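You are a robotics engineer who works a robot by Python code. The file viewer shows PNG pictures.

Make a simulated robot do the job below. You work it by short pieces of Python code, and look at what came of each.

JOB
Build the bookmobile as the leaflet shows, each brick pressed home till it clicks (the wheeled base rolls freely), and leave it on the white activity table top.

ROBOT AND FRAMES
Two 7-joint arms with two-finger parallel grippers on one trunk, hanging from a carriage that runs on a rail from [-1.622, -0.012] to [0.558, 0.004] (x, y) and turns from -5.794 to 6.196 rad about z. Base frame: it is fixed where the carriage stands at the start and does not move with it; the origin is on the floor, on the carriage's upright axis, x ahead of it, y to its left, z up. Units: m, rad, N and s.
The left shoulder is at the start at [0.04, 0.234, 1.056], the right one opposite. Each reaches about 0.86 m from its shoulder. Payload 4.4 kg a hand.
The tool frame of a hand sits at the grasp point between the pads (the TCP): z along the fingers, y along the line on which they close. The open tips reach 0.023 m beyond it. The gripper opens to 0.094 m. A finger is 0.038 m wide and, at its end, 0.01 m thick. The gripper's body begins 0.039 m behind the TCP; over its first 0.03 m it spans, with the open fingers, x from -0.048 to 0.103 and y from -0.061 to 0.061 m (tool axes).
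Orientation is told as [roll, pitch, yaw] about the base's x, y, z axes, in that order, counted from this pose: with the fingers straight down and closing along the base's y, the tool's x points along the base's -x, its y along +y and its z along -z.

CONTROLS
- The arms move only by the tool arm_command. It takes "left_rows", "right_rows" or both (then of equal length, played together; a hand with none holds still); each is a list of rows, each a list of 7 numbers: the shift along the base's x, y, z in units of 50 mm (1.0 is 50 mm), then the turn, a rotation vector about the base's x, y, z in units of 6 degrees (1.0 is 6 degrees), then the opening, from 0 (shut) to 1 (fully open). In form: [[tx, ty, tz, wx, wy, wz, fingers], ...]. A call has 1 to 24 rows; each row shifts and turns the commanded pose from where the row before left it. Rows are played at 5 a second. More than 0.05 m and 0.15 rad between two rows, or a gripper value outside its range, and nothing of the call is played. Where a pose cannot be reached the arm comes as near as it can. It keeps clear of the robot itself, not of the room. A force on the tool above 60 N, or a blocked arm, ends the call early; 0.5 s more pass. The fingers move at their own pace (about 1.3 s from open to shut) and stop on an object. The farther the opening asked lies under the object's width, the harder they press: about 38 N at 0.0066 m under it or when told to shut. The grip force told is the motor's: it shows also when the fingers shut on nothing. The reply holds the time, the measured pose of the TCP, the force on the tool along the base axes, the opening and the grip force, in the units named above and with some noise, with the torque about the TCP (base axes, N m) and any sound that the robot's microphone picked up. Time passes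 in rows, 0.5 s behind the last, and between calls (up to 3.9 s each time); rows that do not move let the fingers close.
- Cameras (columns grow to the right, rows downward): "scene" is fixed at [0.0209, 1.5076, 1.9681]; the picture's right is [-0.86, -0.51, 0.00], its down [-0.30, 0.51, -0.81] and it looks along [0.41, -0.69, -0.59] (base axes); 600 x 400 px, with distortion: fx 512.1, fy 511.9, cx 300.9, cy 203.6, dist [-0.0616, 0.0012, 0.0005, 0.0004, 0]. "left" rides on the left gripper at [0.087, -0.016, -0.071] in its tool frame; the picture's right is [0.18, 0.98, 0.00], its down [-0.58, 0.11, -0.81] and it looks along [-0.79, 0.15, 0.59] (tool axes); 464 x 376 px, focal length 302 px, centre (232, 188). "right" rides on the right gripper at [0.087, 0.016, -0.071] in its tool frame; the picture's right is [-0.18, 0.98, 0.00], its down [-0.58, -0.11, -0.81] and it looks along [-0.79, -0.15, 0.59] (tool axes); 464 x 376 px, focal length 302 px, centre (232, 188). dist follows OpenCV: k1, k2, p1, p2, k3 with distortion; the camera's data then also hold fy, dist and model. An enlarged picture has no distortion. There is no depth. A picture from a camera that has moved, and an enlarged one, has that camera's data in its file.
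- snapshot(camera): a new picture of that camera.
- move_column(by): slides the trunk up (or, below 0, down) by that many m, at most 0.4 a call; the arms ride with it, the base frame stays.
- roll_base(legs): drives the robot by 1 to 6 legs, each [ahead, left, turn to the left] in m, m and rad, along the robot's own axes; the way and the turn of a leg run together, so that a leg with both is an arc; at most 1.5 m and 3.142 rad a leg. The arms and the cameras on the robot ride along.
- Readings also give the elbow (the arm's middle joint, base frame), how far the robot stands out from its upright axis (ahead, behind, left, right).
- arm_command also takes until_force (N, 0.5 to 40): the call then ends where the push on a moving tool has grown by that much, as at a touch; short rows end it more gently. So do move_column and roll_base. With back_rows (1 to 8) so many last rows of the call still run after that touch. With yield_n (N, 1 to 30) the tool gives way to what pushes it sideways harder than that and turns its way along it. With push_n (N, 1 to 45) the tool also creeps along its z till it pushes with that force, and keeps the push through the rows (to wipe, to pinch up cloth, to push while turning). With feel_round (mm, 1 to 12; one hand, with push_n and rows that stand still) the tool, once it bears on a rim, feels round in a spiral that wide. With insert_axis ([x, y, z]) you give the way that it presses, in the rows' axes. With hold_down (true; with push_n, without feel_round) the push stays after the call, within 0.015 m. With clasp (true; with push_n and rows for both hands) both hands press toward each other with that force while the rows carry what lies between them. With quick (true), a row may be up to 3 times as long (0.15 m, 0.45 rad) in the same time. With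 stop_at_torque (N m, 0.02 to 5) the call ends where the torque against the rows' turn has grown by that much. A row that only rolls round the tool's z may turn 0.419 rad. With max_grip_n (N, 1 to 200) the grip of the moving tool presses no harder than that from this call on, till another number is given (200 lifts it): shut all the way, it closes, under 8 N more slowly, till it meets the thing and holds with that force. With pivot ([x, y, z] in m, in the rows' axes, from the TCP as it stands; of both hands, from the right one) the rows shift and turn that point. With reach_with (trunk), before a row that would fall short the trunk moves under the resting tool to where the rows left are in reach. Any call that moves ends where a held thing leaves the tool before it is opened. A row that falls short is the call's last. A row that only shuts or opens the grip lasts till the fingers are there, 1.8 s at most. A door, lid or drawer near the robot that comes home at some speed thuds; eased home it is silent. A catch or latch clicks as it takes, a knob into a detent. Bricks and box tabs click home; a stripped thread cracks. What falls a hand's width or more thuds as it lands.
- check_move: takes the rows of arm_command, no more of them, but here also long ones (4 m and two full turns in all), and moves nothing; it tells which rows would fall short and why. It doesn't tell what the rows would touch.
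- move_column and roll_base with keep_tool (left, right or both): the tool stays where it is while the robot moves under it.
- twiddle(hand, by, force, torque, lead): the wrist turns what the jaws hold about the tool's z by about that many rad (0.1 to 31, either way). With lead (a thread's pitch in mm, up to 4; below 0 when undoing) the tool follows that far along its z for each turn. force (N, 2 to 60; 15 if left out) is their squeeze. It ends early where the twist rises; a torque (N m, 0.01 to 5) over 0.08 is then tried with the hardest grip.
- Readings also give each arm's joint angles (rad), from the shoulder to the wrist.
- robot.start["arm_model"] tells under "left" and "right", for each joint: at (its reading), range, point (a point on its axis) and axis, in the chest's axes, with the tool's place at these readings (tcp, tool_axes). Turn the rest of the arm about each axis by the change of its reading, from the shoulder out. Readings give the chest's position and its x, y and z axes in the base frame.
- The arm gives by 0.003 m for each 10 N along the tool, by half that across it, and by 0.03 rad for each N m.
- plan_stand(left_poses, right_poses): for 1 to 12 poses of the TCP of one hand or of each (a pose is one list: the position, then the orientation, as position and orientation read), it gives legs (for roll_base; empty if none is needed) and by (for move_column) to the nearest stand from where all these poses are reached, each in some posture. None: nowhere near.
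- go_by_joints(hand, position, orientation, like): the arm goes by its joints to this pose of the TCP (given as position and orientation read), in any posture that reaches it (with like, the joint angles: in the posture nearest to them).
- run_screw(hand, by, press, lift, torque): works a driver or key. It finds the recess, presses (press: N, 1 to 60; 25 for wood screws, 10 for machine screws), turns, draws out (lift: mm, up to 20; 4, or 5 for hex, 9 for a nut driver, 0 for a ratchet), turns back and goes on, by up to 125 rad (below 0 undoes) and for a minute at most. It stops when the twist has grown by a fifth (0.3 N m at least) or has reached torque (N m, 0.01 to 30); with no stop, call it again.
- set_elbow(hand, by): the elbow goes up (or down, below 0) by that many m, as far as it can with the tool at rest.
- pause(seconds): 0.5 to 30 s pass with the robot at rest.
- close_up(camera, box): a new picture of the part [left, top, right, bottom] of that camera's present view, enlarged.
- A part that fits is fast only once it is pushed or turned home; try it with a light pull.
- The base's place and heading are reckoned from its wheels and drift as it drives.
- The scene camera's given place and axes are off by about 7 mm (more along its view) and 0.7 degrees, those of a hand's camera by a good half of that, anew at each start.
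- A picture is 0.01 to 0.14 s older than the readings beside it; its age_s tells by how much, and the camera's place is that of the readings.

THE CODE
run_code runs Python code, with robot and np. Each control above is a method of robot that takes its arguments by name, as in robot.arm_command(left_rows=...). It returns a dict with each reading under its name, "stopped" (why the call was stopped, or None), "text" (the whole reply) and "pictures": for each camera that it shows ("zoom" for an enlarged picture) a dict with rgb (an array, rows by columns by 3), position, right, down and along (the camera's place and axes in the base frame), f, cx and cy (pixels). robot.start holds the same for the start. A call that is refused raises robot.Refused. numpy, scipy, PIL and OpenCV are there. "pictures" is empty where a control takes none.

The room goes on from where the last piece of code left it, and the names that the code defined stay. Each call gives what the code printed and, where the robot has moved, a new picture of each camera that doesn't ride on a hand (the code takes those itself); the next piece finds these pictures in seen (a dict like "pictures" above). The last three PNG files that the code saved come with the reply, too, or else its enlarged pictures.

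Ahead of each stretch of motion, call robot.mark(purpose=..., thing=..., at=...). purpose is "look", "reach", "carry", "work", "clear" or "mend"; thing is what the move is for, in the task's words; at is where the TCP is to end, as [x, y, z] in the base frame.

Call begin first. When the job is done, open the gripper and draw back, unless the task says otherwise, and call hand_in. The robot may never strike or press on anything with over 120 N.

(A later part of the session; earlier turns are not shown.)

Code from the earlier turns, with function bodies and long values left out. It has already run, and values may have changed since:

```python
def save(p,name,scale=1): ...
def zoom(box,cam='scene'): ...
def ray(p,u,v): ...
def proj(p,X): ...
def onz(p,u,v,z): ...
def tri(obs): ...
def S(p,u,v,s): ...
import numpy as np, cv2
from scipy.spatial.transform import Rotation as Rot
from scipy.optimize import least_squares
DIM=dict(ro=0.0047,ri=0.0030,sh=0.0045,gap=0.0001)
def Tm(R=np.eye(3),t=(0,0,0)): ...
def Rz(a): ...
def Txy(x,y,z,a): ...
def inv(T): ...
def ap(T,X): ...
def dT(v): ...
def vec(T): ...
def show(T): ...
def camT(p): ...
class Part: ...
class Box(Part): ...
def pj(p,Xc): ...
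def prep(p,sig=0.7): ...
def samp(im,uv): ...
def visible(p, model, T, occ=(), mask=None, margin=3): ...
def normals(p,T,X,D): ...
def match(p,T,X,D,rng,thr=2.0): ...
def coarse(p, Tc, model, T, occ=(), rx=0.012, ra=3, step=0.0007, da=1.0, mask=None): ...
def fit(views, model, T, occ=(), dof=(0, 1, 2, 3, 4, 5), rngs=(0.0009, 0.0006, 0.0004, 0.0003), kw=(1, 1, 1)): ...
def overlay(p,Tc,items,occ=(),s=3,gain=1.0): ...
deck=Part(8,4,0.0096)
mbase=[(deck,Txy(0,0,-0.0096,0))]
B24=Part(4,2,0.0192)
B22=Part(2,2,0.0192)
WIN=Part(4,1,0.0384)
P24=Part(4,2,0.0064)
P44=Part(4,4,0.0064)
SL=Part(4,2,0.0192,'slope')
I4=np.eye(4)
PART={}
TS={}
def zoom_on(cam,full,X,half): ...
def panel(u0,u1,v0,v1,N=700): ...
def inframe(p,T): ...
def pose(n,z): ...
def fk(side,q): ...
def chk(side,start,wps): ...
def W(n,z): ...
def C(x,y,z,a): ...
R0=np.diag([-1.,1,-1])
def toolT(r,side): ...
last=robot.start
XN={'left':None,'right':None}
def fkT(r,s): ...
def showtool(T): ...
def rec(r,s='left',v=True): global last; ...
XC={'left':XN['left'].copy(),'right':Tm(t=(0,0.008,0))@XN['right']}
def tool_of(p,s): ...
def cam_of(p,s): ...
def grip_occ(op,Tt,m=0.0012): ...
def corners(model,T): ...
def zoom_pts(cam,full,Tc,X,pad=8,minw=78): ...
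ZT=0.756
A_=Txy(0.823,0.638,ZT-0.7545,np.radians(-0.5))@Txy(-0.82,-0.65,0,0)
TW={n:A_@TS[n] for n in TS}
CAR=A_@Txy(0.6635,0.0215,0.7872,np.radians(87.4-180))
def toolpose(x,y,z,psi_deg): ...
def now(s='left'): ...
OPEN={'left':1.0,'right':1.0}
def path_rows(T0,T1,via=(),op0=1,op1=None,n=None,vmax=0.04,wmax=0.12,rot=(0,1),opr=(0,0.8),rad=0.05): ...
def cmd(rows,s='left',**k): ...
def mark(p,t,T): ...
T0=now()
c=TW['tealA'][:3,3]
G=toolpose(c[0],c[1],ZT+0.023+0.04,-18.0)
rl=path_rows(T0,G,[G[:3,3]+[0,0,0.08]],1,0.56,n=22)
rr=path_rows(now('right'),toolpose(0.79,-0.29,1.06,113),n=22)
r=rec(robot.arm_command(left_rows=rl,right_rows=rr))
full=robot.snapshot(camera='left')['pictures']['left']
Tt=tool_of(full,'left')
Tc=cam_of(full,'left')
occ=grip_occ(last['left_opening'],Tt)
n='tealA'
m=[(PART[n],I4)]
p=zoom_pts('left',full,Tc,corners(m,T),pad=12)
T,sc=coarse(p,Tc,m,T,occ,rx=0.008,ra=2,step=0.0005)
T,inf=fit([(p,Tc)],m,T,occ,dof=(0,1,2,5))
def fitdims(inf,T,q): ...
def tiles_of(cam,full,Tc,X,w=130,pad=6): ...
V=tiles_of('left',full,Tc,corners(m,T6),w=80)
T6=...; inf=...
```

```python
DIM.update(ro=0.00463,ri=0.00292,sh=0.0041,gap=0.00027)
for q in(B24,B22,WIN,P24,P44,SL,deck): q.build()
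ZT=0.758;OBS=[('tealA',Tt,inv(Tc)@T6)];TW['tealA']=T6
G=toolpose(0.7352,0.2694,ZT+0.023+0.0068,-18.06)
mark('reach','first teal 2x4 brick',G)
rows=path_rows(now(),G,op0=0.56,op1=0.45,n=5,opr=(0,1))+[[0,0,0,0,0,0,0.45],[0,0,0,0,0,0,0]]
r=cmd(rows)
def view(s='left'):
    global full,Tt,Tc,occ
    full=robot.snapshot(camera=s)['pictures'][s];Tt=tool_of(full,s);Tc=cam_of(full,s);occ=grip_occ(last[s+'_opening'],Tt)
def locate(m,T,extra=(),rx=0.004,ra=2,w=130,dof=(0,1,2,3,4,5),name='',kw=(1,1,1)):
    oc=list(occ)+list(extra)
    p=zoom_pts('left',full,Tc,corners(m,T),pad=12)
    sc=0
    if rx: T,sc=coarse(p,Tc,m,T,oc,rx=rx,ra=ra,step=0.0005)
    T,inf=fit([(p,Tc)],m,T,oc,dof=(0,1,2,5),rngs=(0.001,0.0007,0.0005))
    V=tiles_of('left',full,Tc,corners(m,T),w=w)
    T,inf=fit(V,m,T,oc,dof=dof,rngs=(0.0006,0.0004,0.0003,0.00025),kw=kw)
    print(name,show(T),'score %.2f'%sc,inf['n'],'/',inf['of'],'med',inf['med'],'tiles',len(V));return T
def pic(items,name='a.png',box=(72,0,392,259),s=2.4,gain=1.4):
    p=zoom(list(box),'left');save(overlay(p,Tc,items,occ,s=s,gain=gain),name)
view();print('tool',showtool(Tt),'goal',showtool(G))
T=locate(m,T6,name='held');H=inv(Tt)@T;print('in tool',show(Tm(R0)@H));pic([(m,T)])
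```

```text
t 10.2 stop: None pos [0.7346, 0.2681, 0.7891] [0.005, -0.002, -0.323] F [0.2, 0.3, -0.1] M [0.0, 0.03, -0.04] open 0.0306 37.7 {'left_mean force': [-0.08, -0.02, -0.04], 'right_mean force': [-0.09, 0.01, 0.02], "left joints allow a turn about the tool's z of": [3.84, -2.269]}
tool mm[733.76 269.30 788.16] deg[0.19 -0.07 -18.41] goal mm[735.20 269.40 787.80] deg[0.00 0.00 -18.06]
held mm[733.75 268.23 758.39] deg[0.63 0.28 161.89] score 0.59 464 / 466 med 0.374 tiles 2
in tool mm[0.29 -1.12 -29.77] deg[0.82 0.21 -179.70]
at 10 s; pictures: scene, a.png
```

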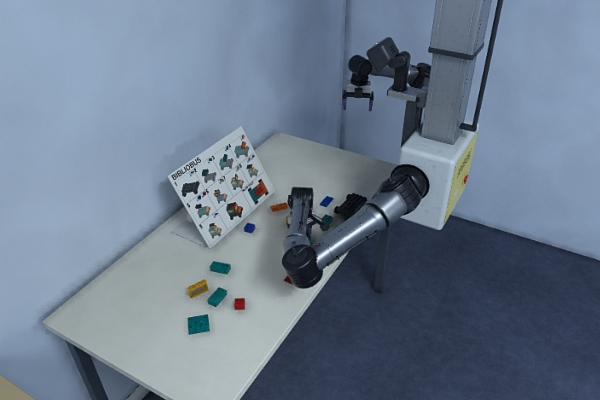

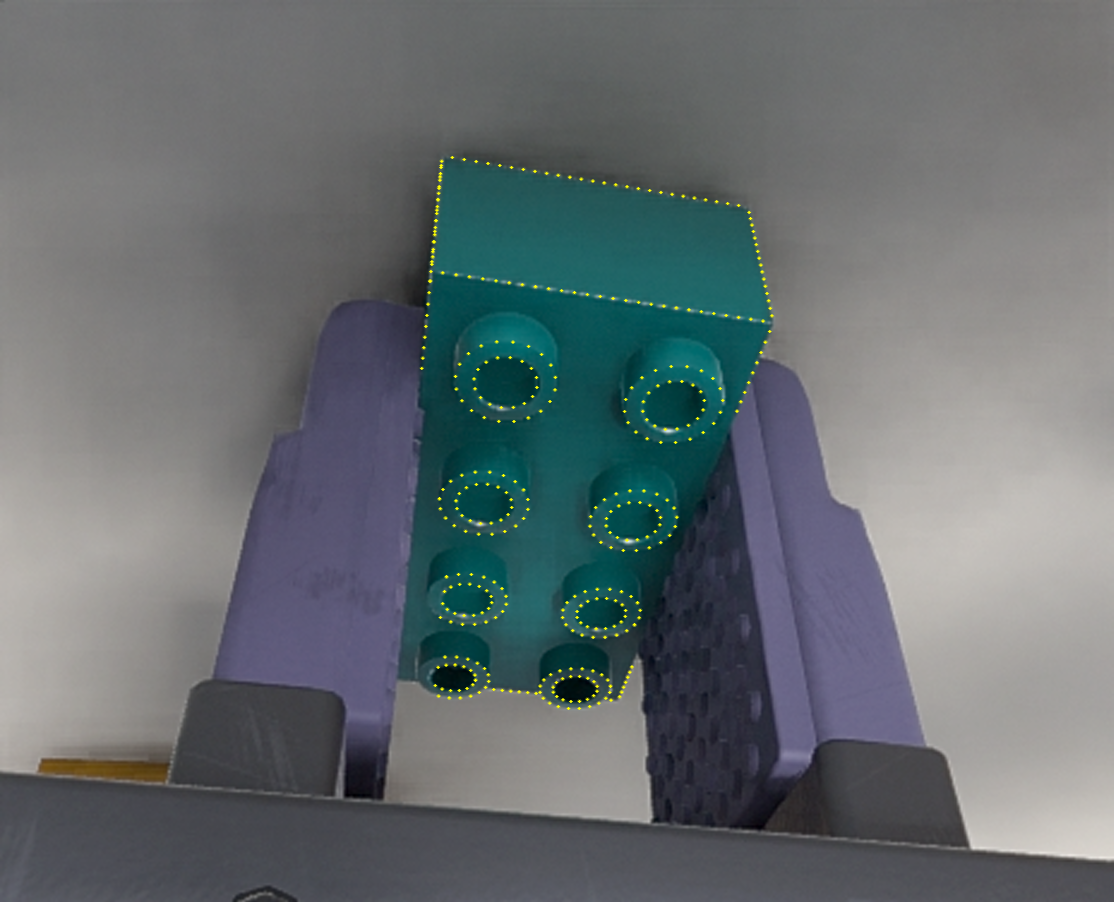

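```python
Hm=Tm(Rot.from_euler('xyz',[0.65,0.2,-179.75],degrees=True).as_matrix(),(0.00029,-0.00112,-0.02977));Hi=Txy(0.00029,0,-0.02977,np.pi)
Cc=Tm(R0)@Hi@inv(Hm)@Tm(R0);XC['left']=Cc@XC['left'];H=Cc@H;print(XC['left'][:3,3],show(Tm(R0)@H))
for n in TW:
    if n!='tealA': TW[n]=Tm(t=(-0.004,0.001,ZT-TW[n][2,3]))@TW[n]
CAR=Txy(0.656,0.0125,ZT+0.0327,np.radians(-93.1))
SLOT=dict(tealA=(-32,-16,0,0),tealC=(-32,16,0,0),tealB=(16,0,0,90),slope=(48,0,0,-90),red=(-48,0,19.2,0),blue=(-16,0,19.2,0),
 winA=(-32,-24,19.2,0),winC=(-32,24,19.2,0),winB=(24,0,19.2,90),tplate=(-32,0,57.6,0),oplate=(16,0,57.6,90),rplate=(0,0,64,0))
SLOT={k:Txy(v[0]/1e3,v[1]/1e3,v[2]/1e3,np.radians(v[3])) for k,v in SLOT.items()}
def sym(n,H,psi_place):
    q=PART[n];ks=[0] if q.kind=='slope' else ([0,90,180,270] if q.nx==q.ny else [0,180])
    want=toolpose(0,0,0,psi_place)
    return min([H@Txy(0,0,0,np.radians(k)) for k in ks],key=lambda h:np.linalg.norm(vec(inv(want)@CAR@SLOT[n]@inv(h))[3:]))
def above(n,h,dx=0,dy=0): return CAR@Tm(t=(dx,dy,h))@SLOT[n]@inv(H)
def apply_rows(T,rows):
    T=T.copy()
    for r in rows: T=Tm(Rot.from_rotvec(np.radians(np.array(r[3:6])*6)).as_matrix()@T[:3,:3],T[:3,3]+np.array(r[:3])*0.05)
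    return T
def meas():
    a=now();b=toolT(last,'left');return a@dT(vec(inv(a)@b)/2)
CMD=Tm(Rot.from_euler('xyz',[0.15,-0.15,-18.4],degrees=True).as_matrix()@R0,(0.7343,0.2686,0.7883))
def go(G,via=(),op=None,extra=(),kw={},**k):
    global CMD
    rows=path_rows(CMD,G,via,OPEN['left'],op,**k)+[list(e) for e in extra]
    if np.linalg.norm(G[:3,3]-CMD[:3,3])>0.06:
        t=robot.check_move(left_rows=rows)['text']
        if 'every row is in reach' not in t: print(t);raise Exception('reach')
    r=cmd(rows,**kw);CMD=apply_rows(CMD,rows);M=meas()
    print(' rows',len(rows),'meas-cmd mm',((M-CMD)[:3,3]*1e3).round(2),'deg',np.degrees(Rot.from_matrix(M[:3,:3]@CMD[:3,:3].T).as_rotvec()).round(2),'elbow',r['left_elbow'],'q',r['left_joint angles'],'chest z',r['chest position'][2])
    return r
n='tealA';H=sym(n,H,-93);G=above(n,0.025);print(showtool(G))
mark('carry','first teal 2x4 brick',above(n,0))
go(G,[CMD[:3,3]+[0,0,0.085],G[:3,3]+[0,0,0.025]])
built=list(mbase)
view();Th=locate(m,Tt@H,rx=0,name='held');H=inv(Tt)@Th;print('in tool',show(Tm(R0)@H))
CAR=locate(built,CAR,[(PART[n],Th)],rx=0.007,name='car');print('rel',show(inv(CAR@SLOT[n])@Th));pic([(m,Th),(built,CAR)])
```

```text
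[ 0.0867 -0.0156 -0.0711] mm[0.29 0.00 -29.77] deg[0.17 0.01 -179.95]
mm[641.68 45.61 845.47] deg[0.17 0.01 -93.15]
t 13.6 stop: None pos [0.6421, 0.0445, 0.8445] [0.005, -0.002, -1.623] F [0.2, -0.7, -0.3] M [-0.01, -0.05, 0.01] open 0.0306 38.0 {"left joints allow a turn about the tool's z of": [3.316, -2.618]}
 rows 15 meas-cmd mm [ 0.09 -0.92 -0.77] deg [-0.14 -0.11  0.14] elbow [0.7478, 0.3516, 0.9689] q [1.319, 0.4, -1.525, 2.417, 1.372, -1.707, 0.382] chest z 1.0557
held mm[641.65 44.57 815.18] deg[0.34 -0.10 -93.03] score 0.00 470 / 471 med 0.403 tiles 2
in tool mm[0.22 0.08 -29.72] deg[0.05 0.04 -0.02]
car mm[655.15 12.08 791.39] deg[0.12 0.14 -93.46] score 0.62 506 / 529 med 0.42 tiles 4
rel mm[0.32 0.61 23.75] deg[0.21 -0.25 0.43]
at 14 s; pictures: scene, a.png
```

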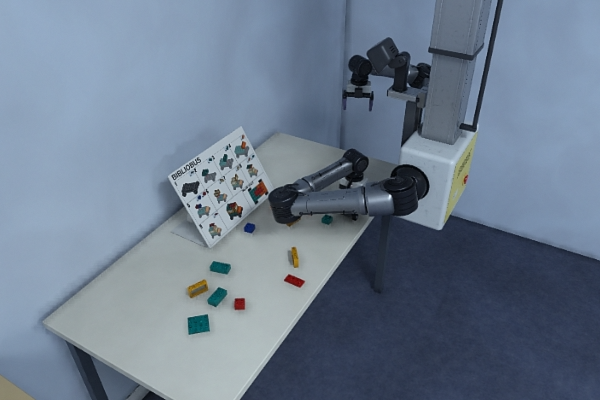

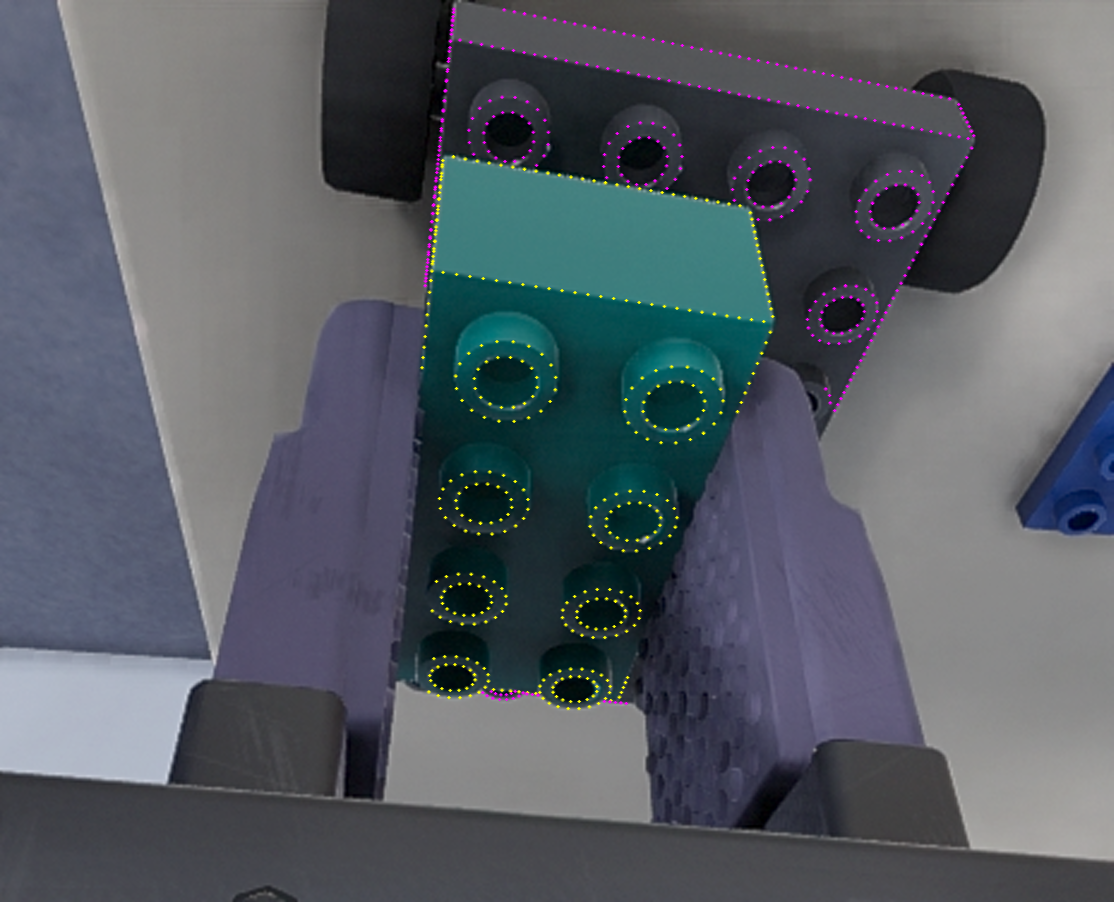

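```python
def corr(h,dx=0,dy=0,tilt=0.7):
    want=CAR@Tm(t=(dx,dy,h))@SLOT[n];rv=Rot.from_matrix(want[:3,:3]@Th[:3,:3].T).as_rotvec();rv[:2]*=tilt
    R=Rot.from_rotvec(rv).as_matrix();newt=want[:3,3]+R@(Tt[:3,3]-Th[:3,3])
    return Tm(R@CMD[:3,:3],CMD[:3,3]+newt-Tt[:3,3])
def check(rx=0.003,dof=(0,1,2,3,4,5),hrx=0,draw=True):
    global Th,H,CAR,REL
    m=[(PART[n],I4)];view();oc=[(q,CAR@t) for q,t in built]
    Th=locate(m,Tt@H,oc,rx=hrx,name='held');H=inv(Tt)@Th;print('in tool',show(Tm(R0)@H))
    CAR=locate(built,CAR,[(PART[n],Th)],rx=rx,ra=1,name='car',dof=dof);REL=inv(CAR)@Th@inv(Tm(SLOT[n][:3,:3]));REL[:3,3]-=SLOT[n][:3,3];print('REL (car axes)',show(REL))
    if draw: pic([(m,Th),(built,CAR)],s=2)
go(corr(0.0062),n=5)
check()
def rview(name='b.png',half=0.1,zc=0.02,gain=1.7,s=2):
    f=robot.snapshot(camera='right')['pictures']['right'];p=zoom_on('right',f,CAR[:3,3]+[0.004,0,zc],half)
    save(np.clip(255*(p['rgb'][::-1,::-1]/255.)**(1/gain),0,255).astype(np.uint8),name,s);return p
rview();
```

```text
t 14.8 stop: None pos [0.6422, 0.0465, 0.8278] [0.005, -0.001, -1.63] F [-0.3, 1.3, -0.3] M [0.02, 0.04, 0.0] open 0.0306 37.5 {"left joints allow a turn about the tool's z of": [3.316, -2.618]}
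 rows 5 meas-cmd mm [ 0.9   1.18 -0.18] deg [-0.26 -0.22  0.2 ] elbow [0.7467, 0.3543, 0.9572] q [1.292, 0.41, -1.56, 2.41, 1.319, -1.691, 0.358] chest z 1.0557
held mm[642.18 47.41 798.00] deg[0.28 -0.12 -93.42] score 0.00 470 / 471 med 0.378 tiles 2
in tool mm[0.23 0.08 -29.68] deg[0.07 -0.04 -0.05]
car mm[655.35 12.82 790.50] deg[-0.00 0.17 -93.21] score 0.54 679 / 685 med 0.386 tiles 6
REL (car axes) mm[-1.82 0.91 7.40] deg[0.28 -0.29 -0.21]
at 15 s; pictures: scene, a.png, b.png
```

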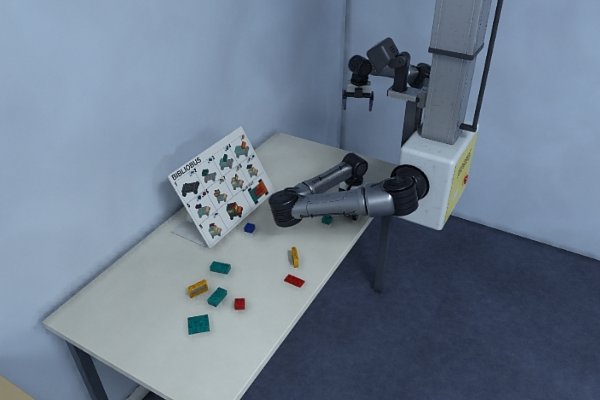

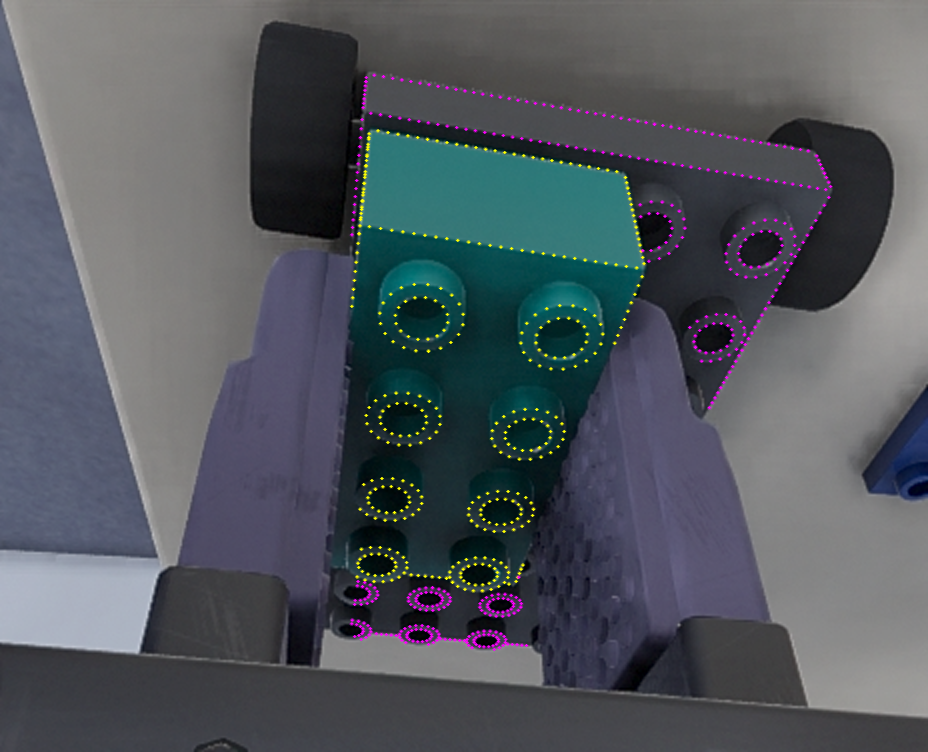

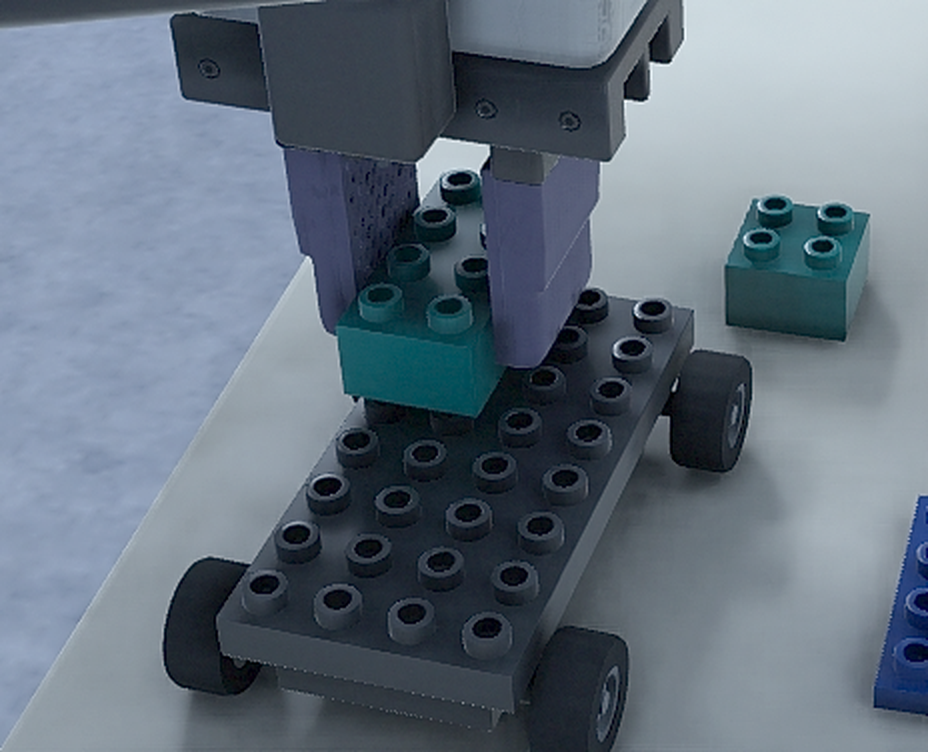

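```python
go(corr(0.005),n=2)
check()
```

```text
t 15.4 stop: None pos [0.6422, 0.0448, 0.8277] [0.001, 0.005, -1.63] F [-1.2, -0.6, 0.7] M [0.01, -0.01, -0.03] open 0.0306 37.9 {"left joints allow a turn about the tool's z of": [3.491, -2.618]}
 rows 2 meas-cmd mm [1.66 1.23 1.81] deg [-0.07 -0.2  -0.07] elbow [0.7484, 0.353, 0.9568] q [1.29, 0.401, -1.564, 2.402, 1.321, -1.696, 0.361] chest z 1.0557
held mm[641.77 45.70 797.25] deg[0.06 0.33 -93.54] score 0.00 470 / 471 med 0.366 tiles 2
in tool mm[0.24 0.09 -29.69] deg[0.07 -0.04 -0.05]
car mm[655.23 13.30 791.38] deg[0.10 0.19 -93.32] score 0.56 639 / 662 med 0.354 tiles 6
REL (car axes) mm[0.42 0.69 5.79] deg[-0.05 0.14 -0.21]
at 15 s; pictures: scene, a.png
```

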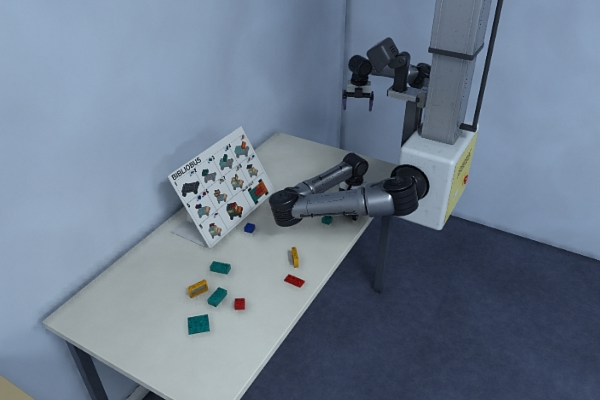

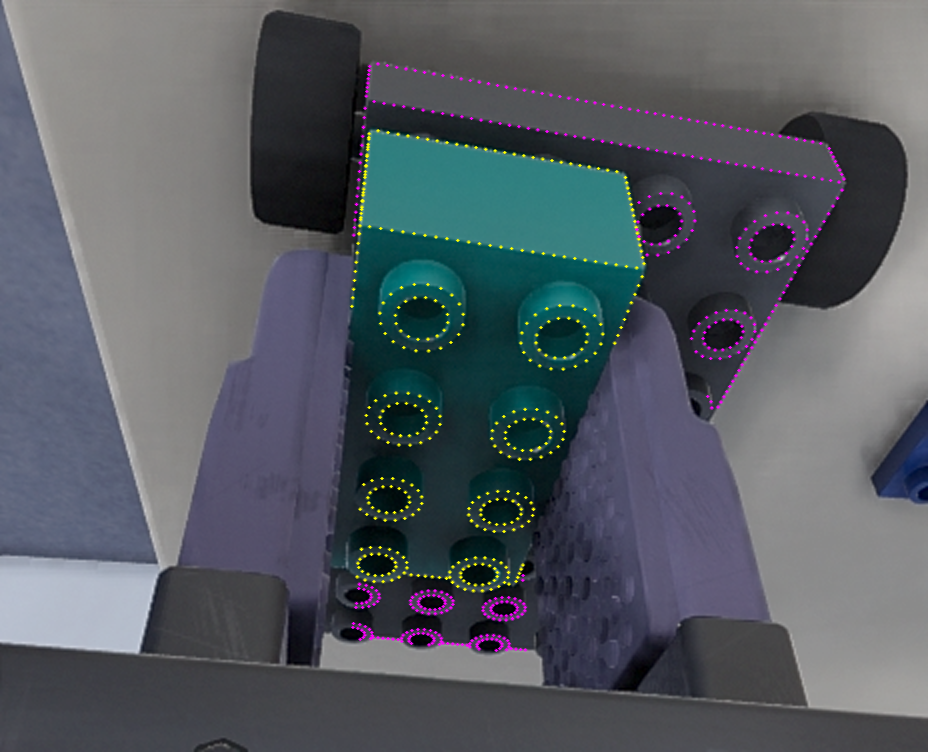

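```python
def touch(depth=0.009,F=6,step=0.0015,h1=None,dx=0,dy=0):
    global CMD
    G=corr(REL[2,3]-0.001 if h1 is None else h1,dx,dy);rows=path_rows(CMD,G,(),0,0,n=1)+[[0,0,-step/0.05,0,0,0,0]]*int(round(depth/step))
    M0=meas();r=cmd(rows,until_force=F);C1=apply_rows(CMD,rows);M=meas()
    if r['stopped']: C1[2,3]=M[2,3]-0.0003*max(0,r['left_contact_force'][2])
    CMD=C1;print('moved',((M-M0)[:3,3]*1e3).round(2));return r
mark('work','first teal 2x4 brick',above(n,0))
r=touch();print(r['text'][:300]);check()
```

```text
t 16.8 stop: stopped in row 5 (left hand): the force on the tool changed by as much as was asked; the commanded pose now lies on the row's line, as far along as the tool got pos [0.6413, 0.0441, 0.8243] [0.002, 0.0, -1.623] F [0.9, -0.5, -0.2] M [-0.02, 0.0, -0.01] open 0.0306 38.3 {"left joints allow a turn about the tool's z of": [3.491, -2.618], 'stopped in row 5 (left hand)': "the force on the tool changed by as much as was asked; the commanded pose now lies on the row's line, as far along as the tool got"}
moved [-1.76 -0.76 -2.71]
clock: 16.8
left_position: [0.6413, 0.0441, 0.8243]
left_orientation: [0.002, 0.0, -1.623]
left_contact_force: [0.9, -0.5, -0.2]
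left_torque: [-0.02, 0.0, -0.01]
left_opening: 0.0306
left_grasp_force: 38.3
left_joint angles: [1.285, 0.4, -1.567, 2.407, 1.311, -1.693, 0.372]
left_elbow: [0.7481, 0.35
held mm[639.19 44.71 795.23] deg[0.12 0.01 -93.12] score 0.00 471 / 471 med 0.357 tiles 2
in tool mm[0.25 0.10 -29.70] deg[0.09 -0.05 -0.07]
car mm[654.54 12.36 791.26] deg[-0.03 0.16 -93.31] score 0.65 585 / 603 med 0.409 tiles 6
REL (car axes) mm[0.58 -1.20 3.88] deg[0.15 -0.16 0.18]
at 17 s; pictures: scene, a.png
```

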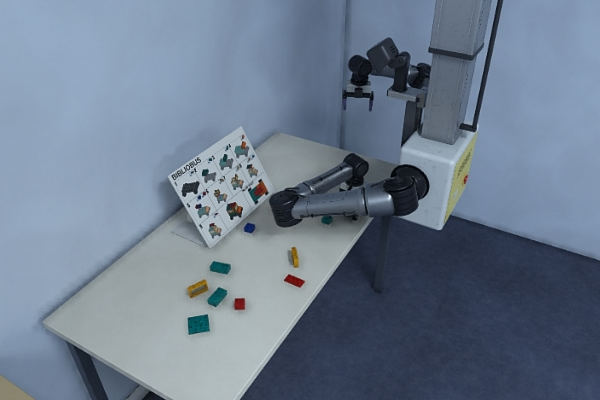

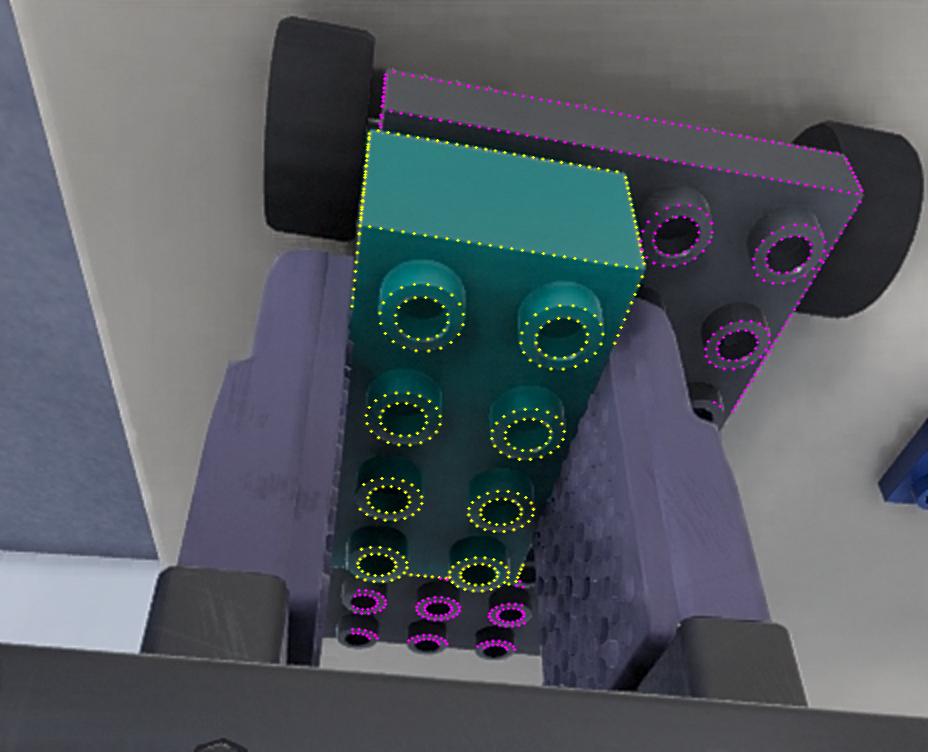

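```python
G=corr(REL[2,3]+0.0002)
go(G,n=1,extra=[[0,0,-0.001/0.05,0,0,0,0]]*3+[[0,0,0,0,0,0,0]]*2)
check()
```

```text
t 18.1 stop: None pos [0.6422, 0.0446, 0.8238] [-0.004, 0.006, -1.625] F [-1.3, -0.4, 5.9] M [-0.03, 0.03, -0.05] open 0.0306 38.0 {'left_mean force': [-0.78, 0.48, 6.27], 'right_mean force': [-0.11, -0.05, 0.03], "left joints allow a turn about the tool's z of": [3.491, -2.618]}
 rows 6 meas-cmd mm [ 0.58 -0.48  1.75] deg [-0.02 -0.06  0.18] elbow [0.7485, 0.3544, 0.9544] q [1.285, 0.401, -1.567, 2.398, 1.316, -1.695, 0.363] chest z 1.0557
held mm[640.74 44.43 793.63] deg[-0.09 0.38 -93.28] score 0.00 470 / 471 med 0.388 tiles 2
in tool mm[0.24 0.09 -29.70] deg[0.07 -0.03 -0.07]
car mm[654.82 11.68 790.48] deg[0.11 0.17 -93.31] score 0.62 566 / 581 med 0.372 tiles 6
REL (car axes) mm[0.11 0.06 3.09] deg[-0.19 0.21 0.03]
at 18 s; pictures: scene, a.png
```

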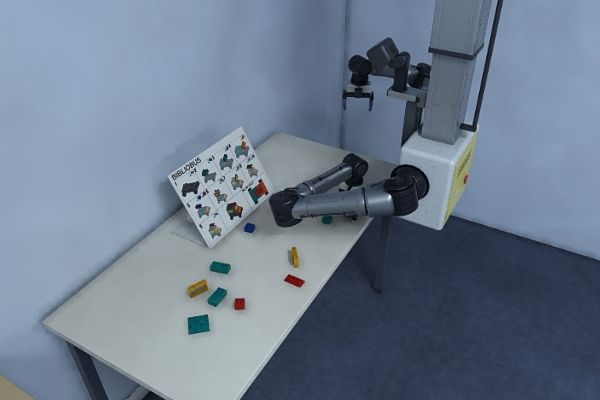

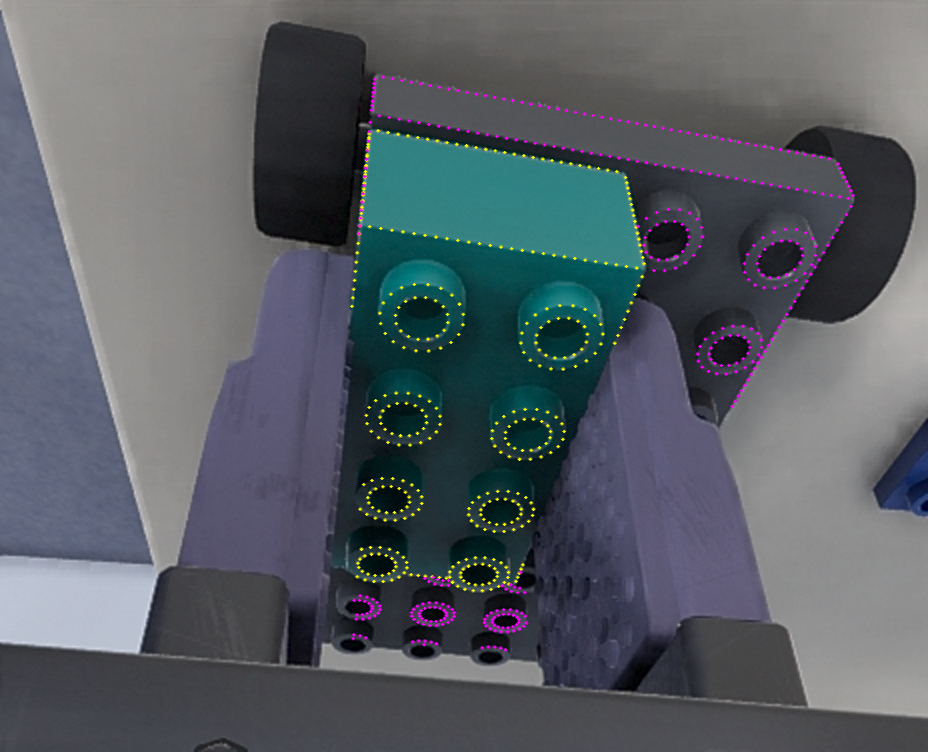

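```python
def down(d,N,still=2):
    return go(Tm(t=(0,0,-d))@CMD,n=N,extra=[[0,0,0,0,0,0,OPEN['left']]]*still)
r=down(0.010,5);check();rview();
```

```text
t 19.6 stop: None pos [0.6426, 0.0441, 0.8203] [-0.003, 0.003, -1.624] F [-1.2, -0.5, 23.0] M [-0.04, 0.09, -0.02] open 0.0306 37.9 {'left_mean force': [-2.46, 0.33, 22.26], 'right_mean force': [-0.01, 0.05, 0.3], "left joints allow a turn about the tool's z of": [3.491, -2.793], 'heard': 'click'}
 rows 7 meas-cmd mm [1.17 0.   8.16] deg [-0.21 -0.13  0.23] elbow [0.7461, 0.3546, 0.9541] q [1.278, 0.405, -1.574, 2.4, 1.302, -1.688, 0.36] chest z 1.0558
held mm[641.65 45.66 789.87] deg[0.19 0.11 -93.28] score 0.00 458 / 460 med 0.303 tiles 2
in tool mm[0.37 0.18 -29.78] deg[0.23 -0.11 -0.10]
car mm[655.68 13.08 790.08] deg[0.18 0.25 -93.23] score 0.61 575 / 580 med 0.317 tiles 6
REL (car axes) mm[0.26 0.17 -0.30] deg[0.00 -0.14 -0.05]
at 20 s; pictures: scene, a.png, b.png
```

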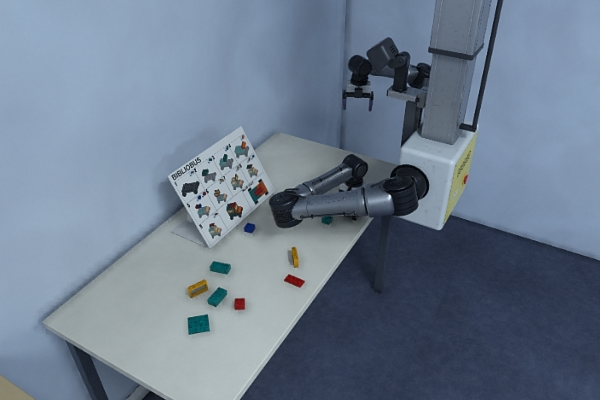

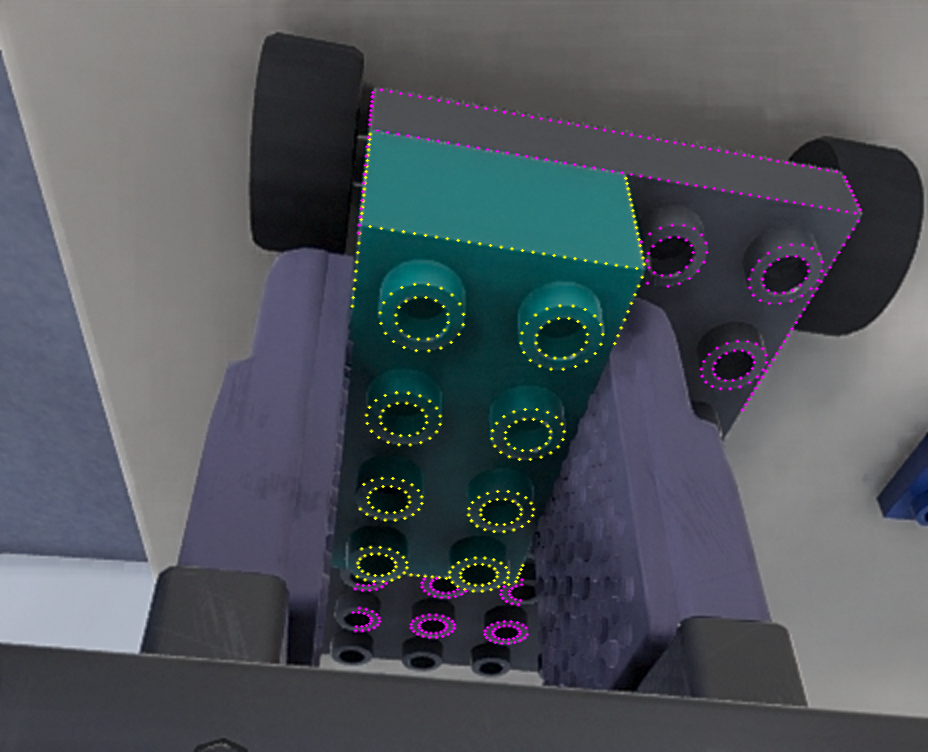

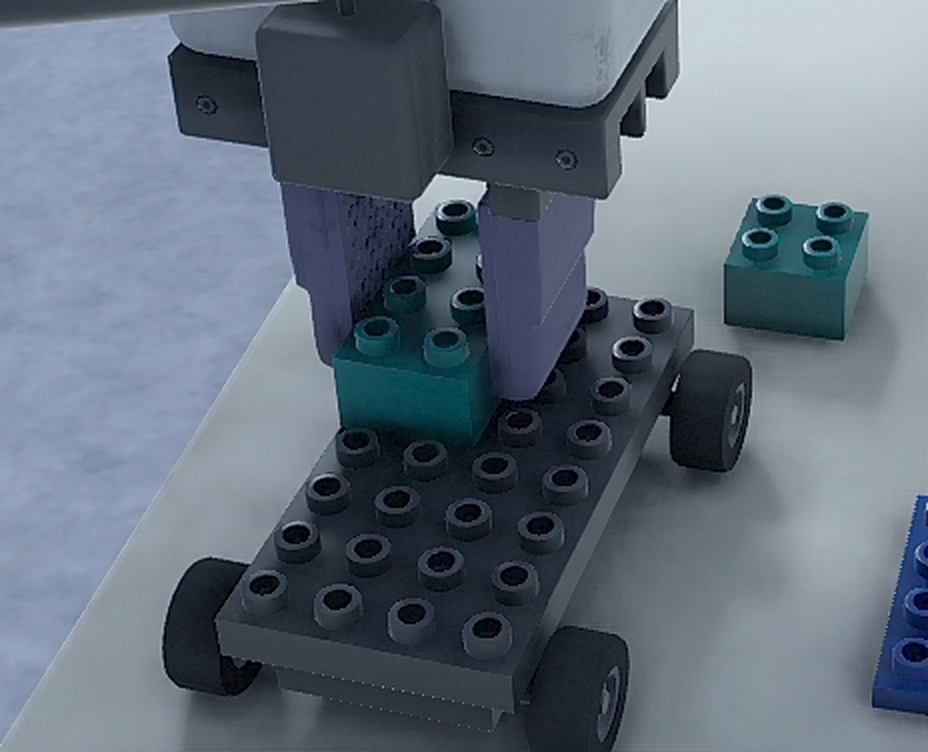

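```python
NAME=dict(tealA='first teal 2x4 brick',tealC='second teal 2x4 brick',tealB='third teal 2x4 brick',slope='orange slope brick',red='red 2x2 brick',blue='blue 2x2 brick',winA='first yellow side window',winC='second yellow side window',winB='yellow front window',tplate='teal 4x4 roof plate',oplate='orange 2x4 roof plate',rplate='red 2x4 top plate')
def release(op,keep=0.0015):
    global CMD
    d=max(0,meas()[2,3]-CMD[2,3]-keep)
    mark('clear',NAME[n],Tm(t=(0,0,d))@CMD)
    rows=[[0,0,d/2/0.05,0,0,0,0]]*2+[[0,0,0,0,0,0,op]]
    cmd(rows);CMD=apply_rows(CMD,rows);built.append((PART[n],SLOT[n]))
def grasp_pose(n,psi,tip,ox=0):
    T=TW[n];a=np.degrees(np.arctan2(T[1,0],T[0,0]));a+=90*round((psi-a)/90)
    G=toolpose(T[0,3],T[1,3],T[2,3]+0.023+tip,a);return G@Tm(t=(-ox,0,0))
def see_part(n,rx=0.007):
    view();m=[(PART[n],I4)];T=locate(m,TW[n],rx=rx,name=n);print('shift',((T-TW[n])[:3,3]*1e3).round(1));TW[n]=T;OBS.append((n,Tt,inv(Tc)@T));pic([(m,T)],s=1.6)
release(0.46)
n='tealC';G=grasp_pose(n,2,0.032,0.005)
mark('reach',NAME[n],grasp_pose(n,2,0.007,0.005))
go(G,[CMD[:3,3]+[0,0,0.06],G[:3,3]+[0,0,0.06]],op=0.86,rot=(0.07,0.92),opr=(0.07,0.7),vmax=0.045)
see_part(n)
```

```text
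t 20.8 stop: None pos [0.6412, 0.0438, 0.8185] [-0.001, 0.001, -1.624] F [-0.9, 0.1, 2.3] M [-0.01, -0.02, 0.0] open 0.0432 0.1 {"left joints allow a turn about the tool's z of": [3.491, -2.618]}
t 25.6 stop: None pos [0.8301, 0.6566, 0.8123] [-0.001, -0.005, 0.039] F [0.0, -0.1, 0.1] M [0.04, 0.0, 0.03] open 0.0794 0.0 {"left joints allow a turn about the tool's z of": [2.967, -2.967]}
 rows 22 meas-cmd mm [ 0.23  1.49 -0.88] deg [-0.04 -0.29  0.13] elbow [0.5102, 0.5952, 1.0197] q [1.208, 1.353, -1.347, 1.26, 1.538, -1.417, -0.052] chest z 1.0559
tealC mm[826.72 656.50 758.05] deg[-0.00 0.23 -88.34] score 0.68 1353 / 1360 med 0.32 tiles 4
shift [2.  1.5 0. ]
at 26 s; pictures: scene, a.png
```

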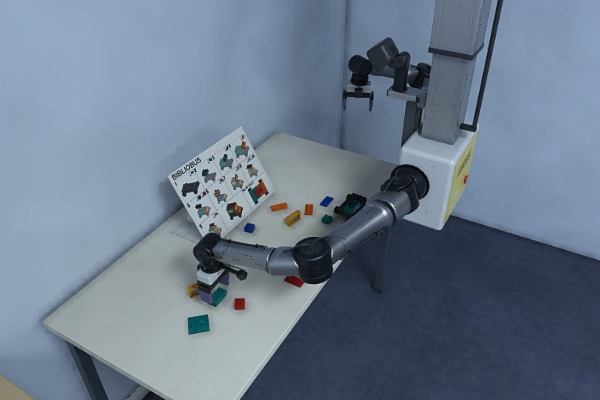

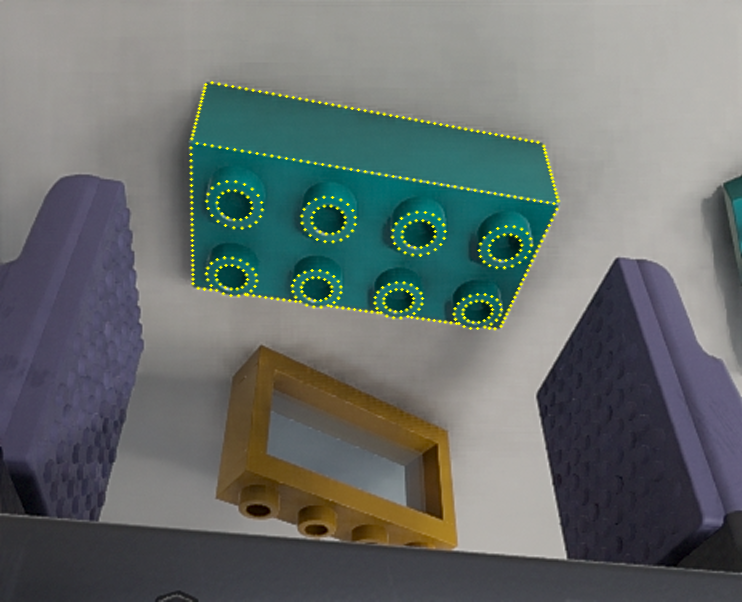

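```python
def grab(n,psi,tip,ox,op,N=5,bias=0.4):
    global H,Th
    G=grasp_pose(n,psi,tip,ox);mark('reach',NAME[n],G)
    G[:3,3]-=bias*(meas()-CMD)[:3,3]+(Tt-meas())[:3,3]
    go(G,op=op,n=N,opr=(0,1),extra=[[0,0,0,0,0,0,op],[0,0,0,0,0,0,0]])
    view();m=[(PART[n],I4)];Th=locate(m,TW[n],name='held');H=inv(Tt)@Th;print('in tool',show(Tm(R0)@H));pic([(m,Th)],s=1.6)
grab(n,2,0.007,0.0055,0.79)
```

```text
t 28.2 stop: None pos [0.8324, 0.6577, 0.788] [0.002, -0.007, 0.029] F [1.0, 0.1, 0.2] M [0.01, 0.0, 0.0] open 0.0629 37.8 {'left_mean force': [-0.05, 0.03, -0.03], 'right_mean force': [-0.09, 0.12, 0.01], "left joints allow a turn about the tool's z of": [2.793, -2.967]}
 rows 7 meas-cmd mm [ 0.37  1.96 -0.37] deg [ 0.12 -0.36 -0.03] elbow [0.516, 0.5932, 1.0142] q [1.168, 1.326, -1.353, 1.222, 1.541, -1.367, -0.077] chest z 1.0559
held mm[826.38 658.40 759.06] deg[-0.11 0.52 -88.43] score 0.54 928 / 933 med 0.446 tiles 4
in tool mm[-6.60 0.27 -29.32] deg[-0.44 0.42 -90.04]
at 28 s; pictures: scene, a.png
```

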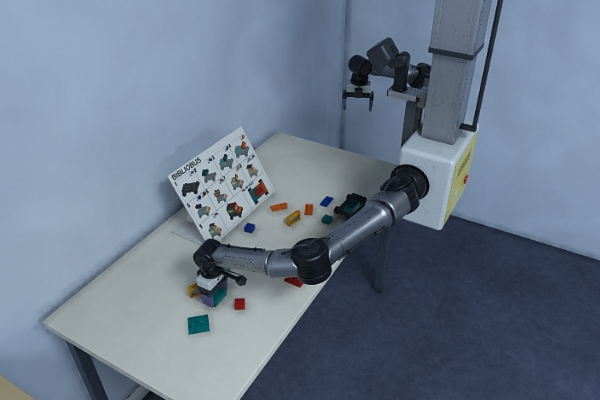

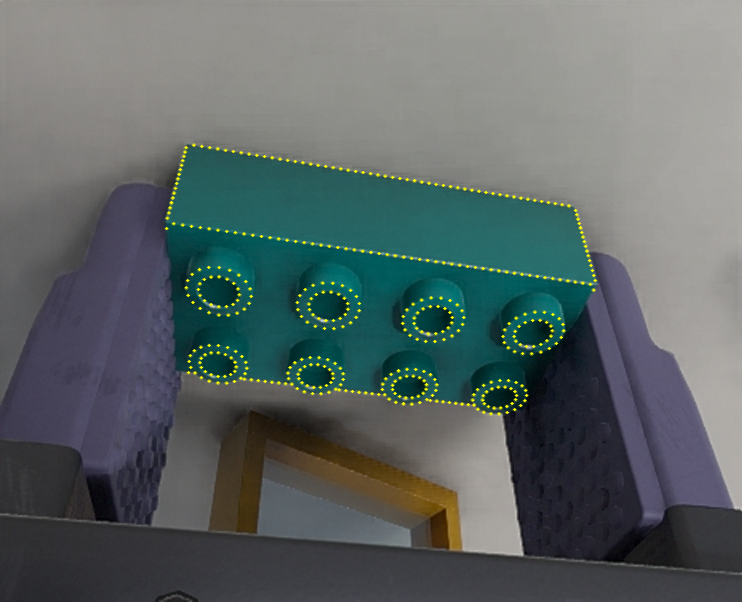

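```python
def carry(psi,h,dx=0,dy=0,zt=0.88,rx=0.005):
    global H
    H=sym(n,H,psi);G=above(n,h,dx,dy);print(showtool(G));mark('carry',NAME[n],above(n,0))
    go(G,[[*CMD[:2,3],zt],[*G[:2,3],max(zt,G[2,3]+0.03)]],rot=(0.08,0.92),vmax=0.045)
    check(rx=rx)
CAR=Txy(0.6551,0.0125,0.7907,np.radians(-93.28))
carry(-3,0.028,dy=0.002)
```

```text
mm[681.26 43.01 848.08] deg[-0.42 -0.44 -3.24]
t 32.9 stop: None pos [0.6847, 0.0407, 0.8492] [-0.003, -0.012, -0.052] F [0.1, -0.4, 0.3] M [0.01, 0.0, 0.01] open 0.0628 37.1 {"left joints allow a turn about the tool's z of": [4.887, -1.222]}
 rows 22 meas-cmd mm [ 2.43 -1.84 -0.02] deg [ 0.17 -0.14  0.2 ] elbow [0.7465, 0.3601, 0.9663] q [1.314, 0.424, -1.48, 2.309, 1.375, -1.714, 1.813] chest z 1.0559
held mm[676.14 42.08 817.69] deg[-0.19 0.07 -93.11] score 0.00 932 / 932 med 0.418 tiles 4
in tool mm[-6.79 0.26 -29.16] deg[-0.64 0.40 -90.00]
car mm[656.36 12.67 789.79] deg[-0.17 0.18 -93.32] score 0.61 1310 / 1313 med 0.28 tiles 6
REL (car axes) mm[1.41 1.96 27.86] deg[-0.02 -0.11 0.21]
at 33 s; pictures: scene, a.png
```

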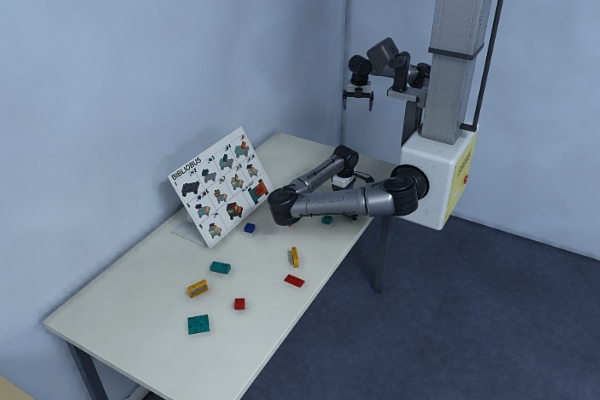

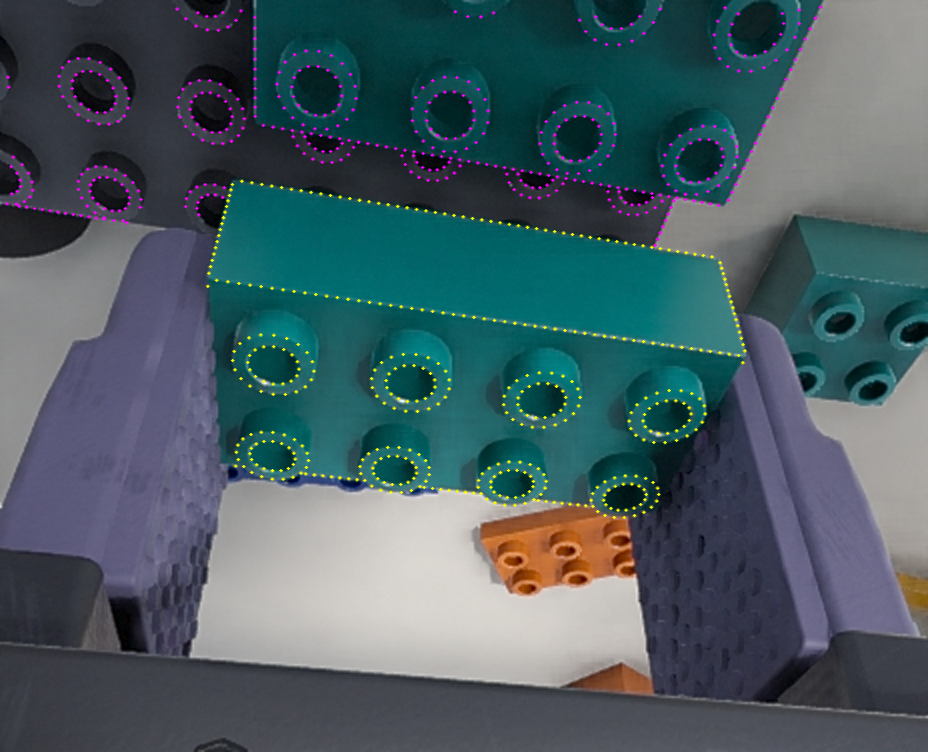

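```python
go(corr(0.0058,dx=0.001,dy=0.001),n=5);check(draw=False)
save(np.zeros((8,8,3),np.uint8),'a.png')
```

```text
t 34.2 stop: None pos [0.6823, 0.0433, 0.8263] [-0.003, -0.012, -0.052] F [0.0, 1.0, -0.7] M [-0.05, -0.06, -0.04] open 0.0628 37.2 {"left joints allow a turn about the tool's z of": [4.887, -1.222]}
 rows 5 meas-cmd mm [ 1.48  0.09 -0.39] deg [ 0.16 -0.2   0.43] elbow [0.7422, 0.365, 0.9546] q [1.276, 0.435, -1.518, 2.307, 1.312, -1.693, 1.803] chest z 1.0559
held mm[674.55 44.24 795.90] deg[0.21 -0.01 -93.29] score 0.00 828 / 829 med 0.373 tiles 4
in tool mm[-6.93 0.15 -28.99] deg[-0.39 0.17 -90.21]
car mm[657.18 13.00 789.87] deg[-0.03 0.24 -93.30] score 0.64 1150 / 1152 med 0.271 tiles 6
REL (car axes) mm[-0.21 -0.46 5.90] deg[0.24 -0.25 0.01]
at 34 s; pictures: scene, a.png
```

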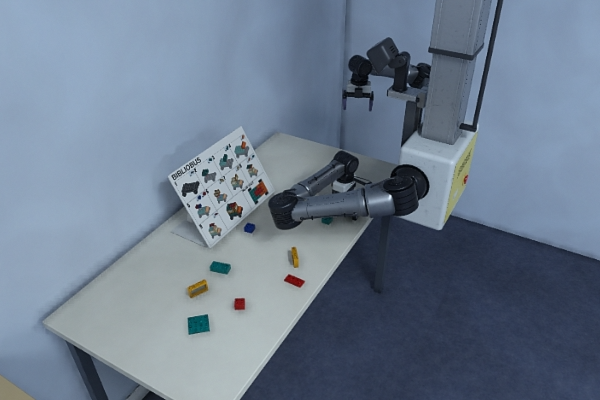

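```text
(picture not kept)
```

```python
def seat(to=0.001,gain=1.0,dx=0,dy=0,**k):
    h=REL[2,3];h1=max(0.0045,h-0.0012) if h>0.0045 else h
    G=corr(h1,dx=dx+(1-gain)*REL[0,3],dy=dy+(1-gain)*REL[1,3]);mark('work',NAME[n],above(n,0))
    go(G,n=1,extra=[[0,0,-(h1-to)/3/0.05,0,0,0,0]]*3+[[0,0,0,0,0,0,0]]*2);check(**k)
seat(gain=0.7)
```

```text
t 35.5 stop: None pos [0.6811, 0.0427, 0.8243] [-0.003, -0.01, -0.052] F [-0.2, -0.4, 6.4] M [0.02, 0.05, -0.01] open 0.0628 37.4 {'left_mean force': [-0.58, 0.37, 6.4], 'right_mean force': [-0.21, 0.18, 0.2], "left joints allow a turn about the tool's z of": [4.887, -1.222]}
 rows 6 meas-cmd mm [ 0.54 -0.52  2.42] deg [-0.06 -0.27  0.45] elbow [0.7403, 0.363, 0.9524] q [1.271, 0.431, -1.522, 2.302, 1.306, -1.691, 1.801] chest z 1.0559
held mm[674.63 43.06 793.71] deg[0.16 -0.11 -93.27] score 0.00 820 / 822 med 0.342 tiles 4
in tool mm[-6.93 0.14 -28.98] deg[-0.39 0.15 -90.23]
car mm[656.97 12.02 790.12] deg[-0.02 0.16 -93.24] score 0.69 1090 / 1091 med 0.273 tiles 6
REL (car axes) mm[0.00 -0.13 3.49] deg[0.18 -0.28 -0.03]
at 36 s; pictures: scene, a.png
```

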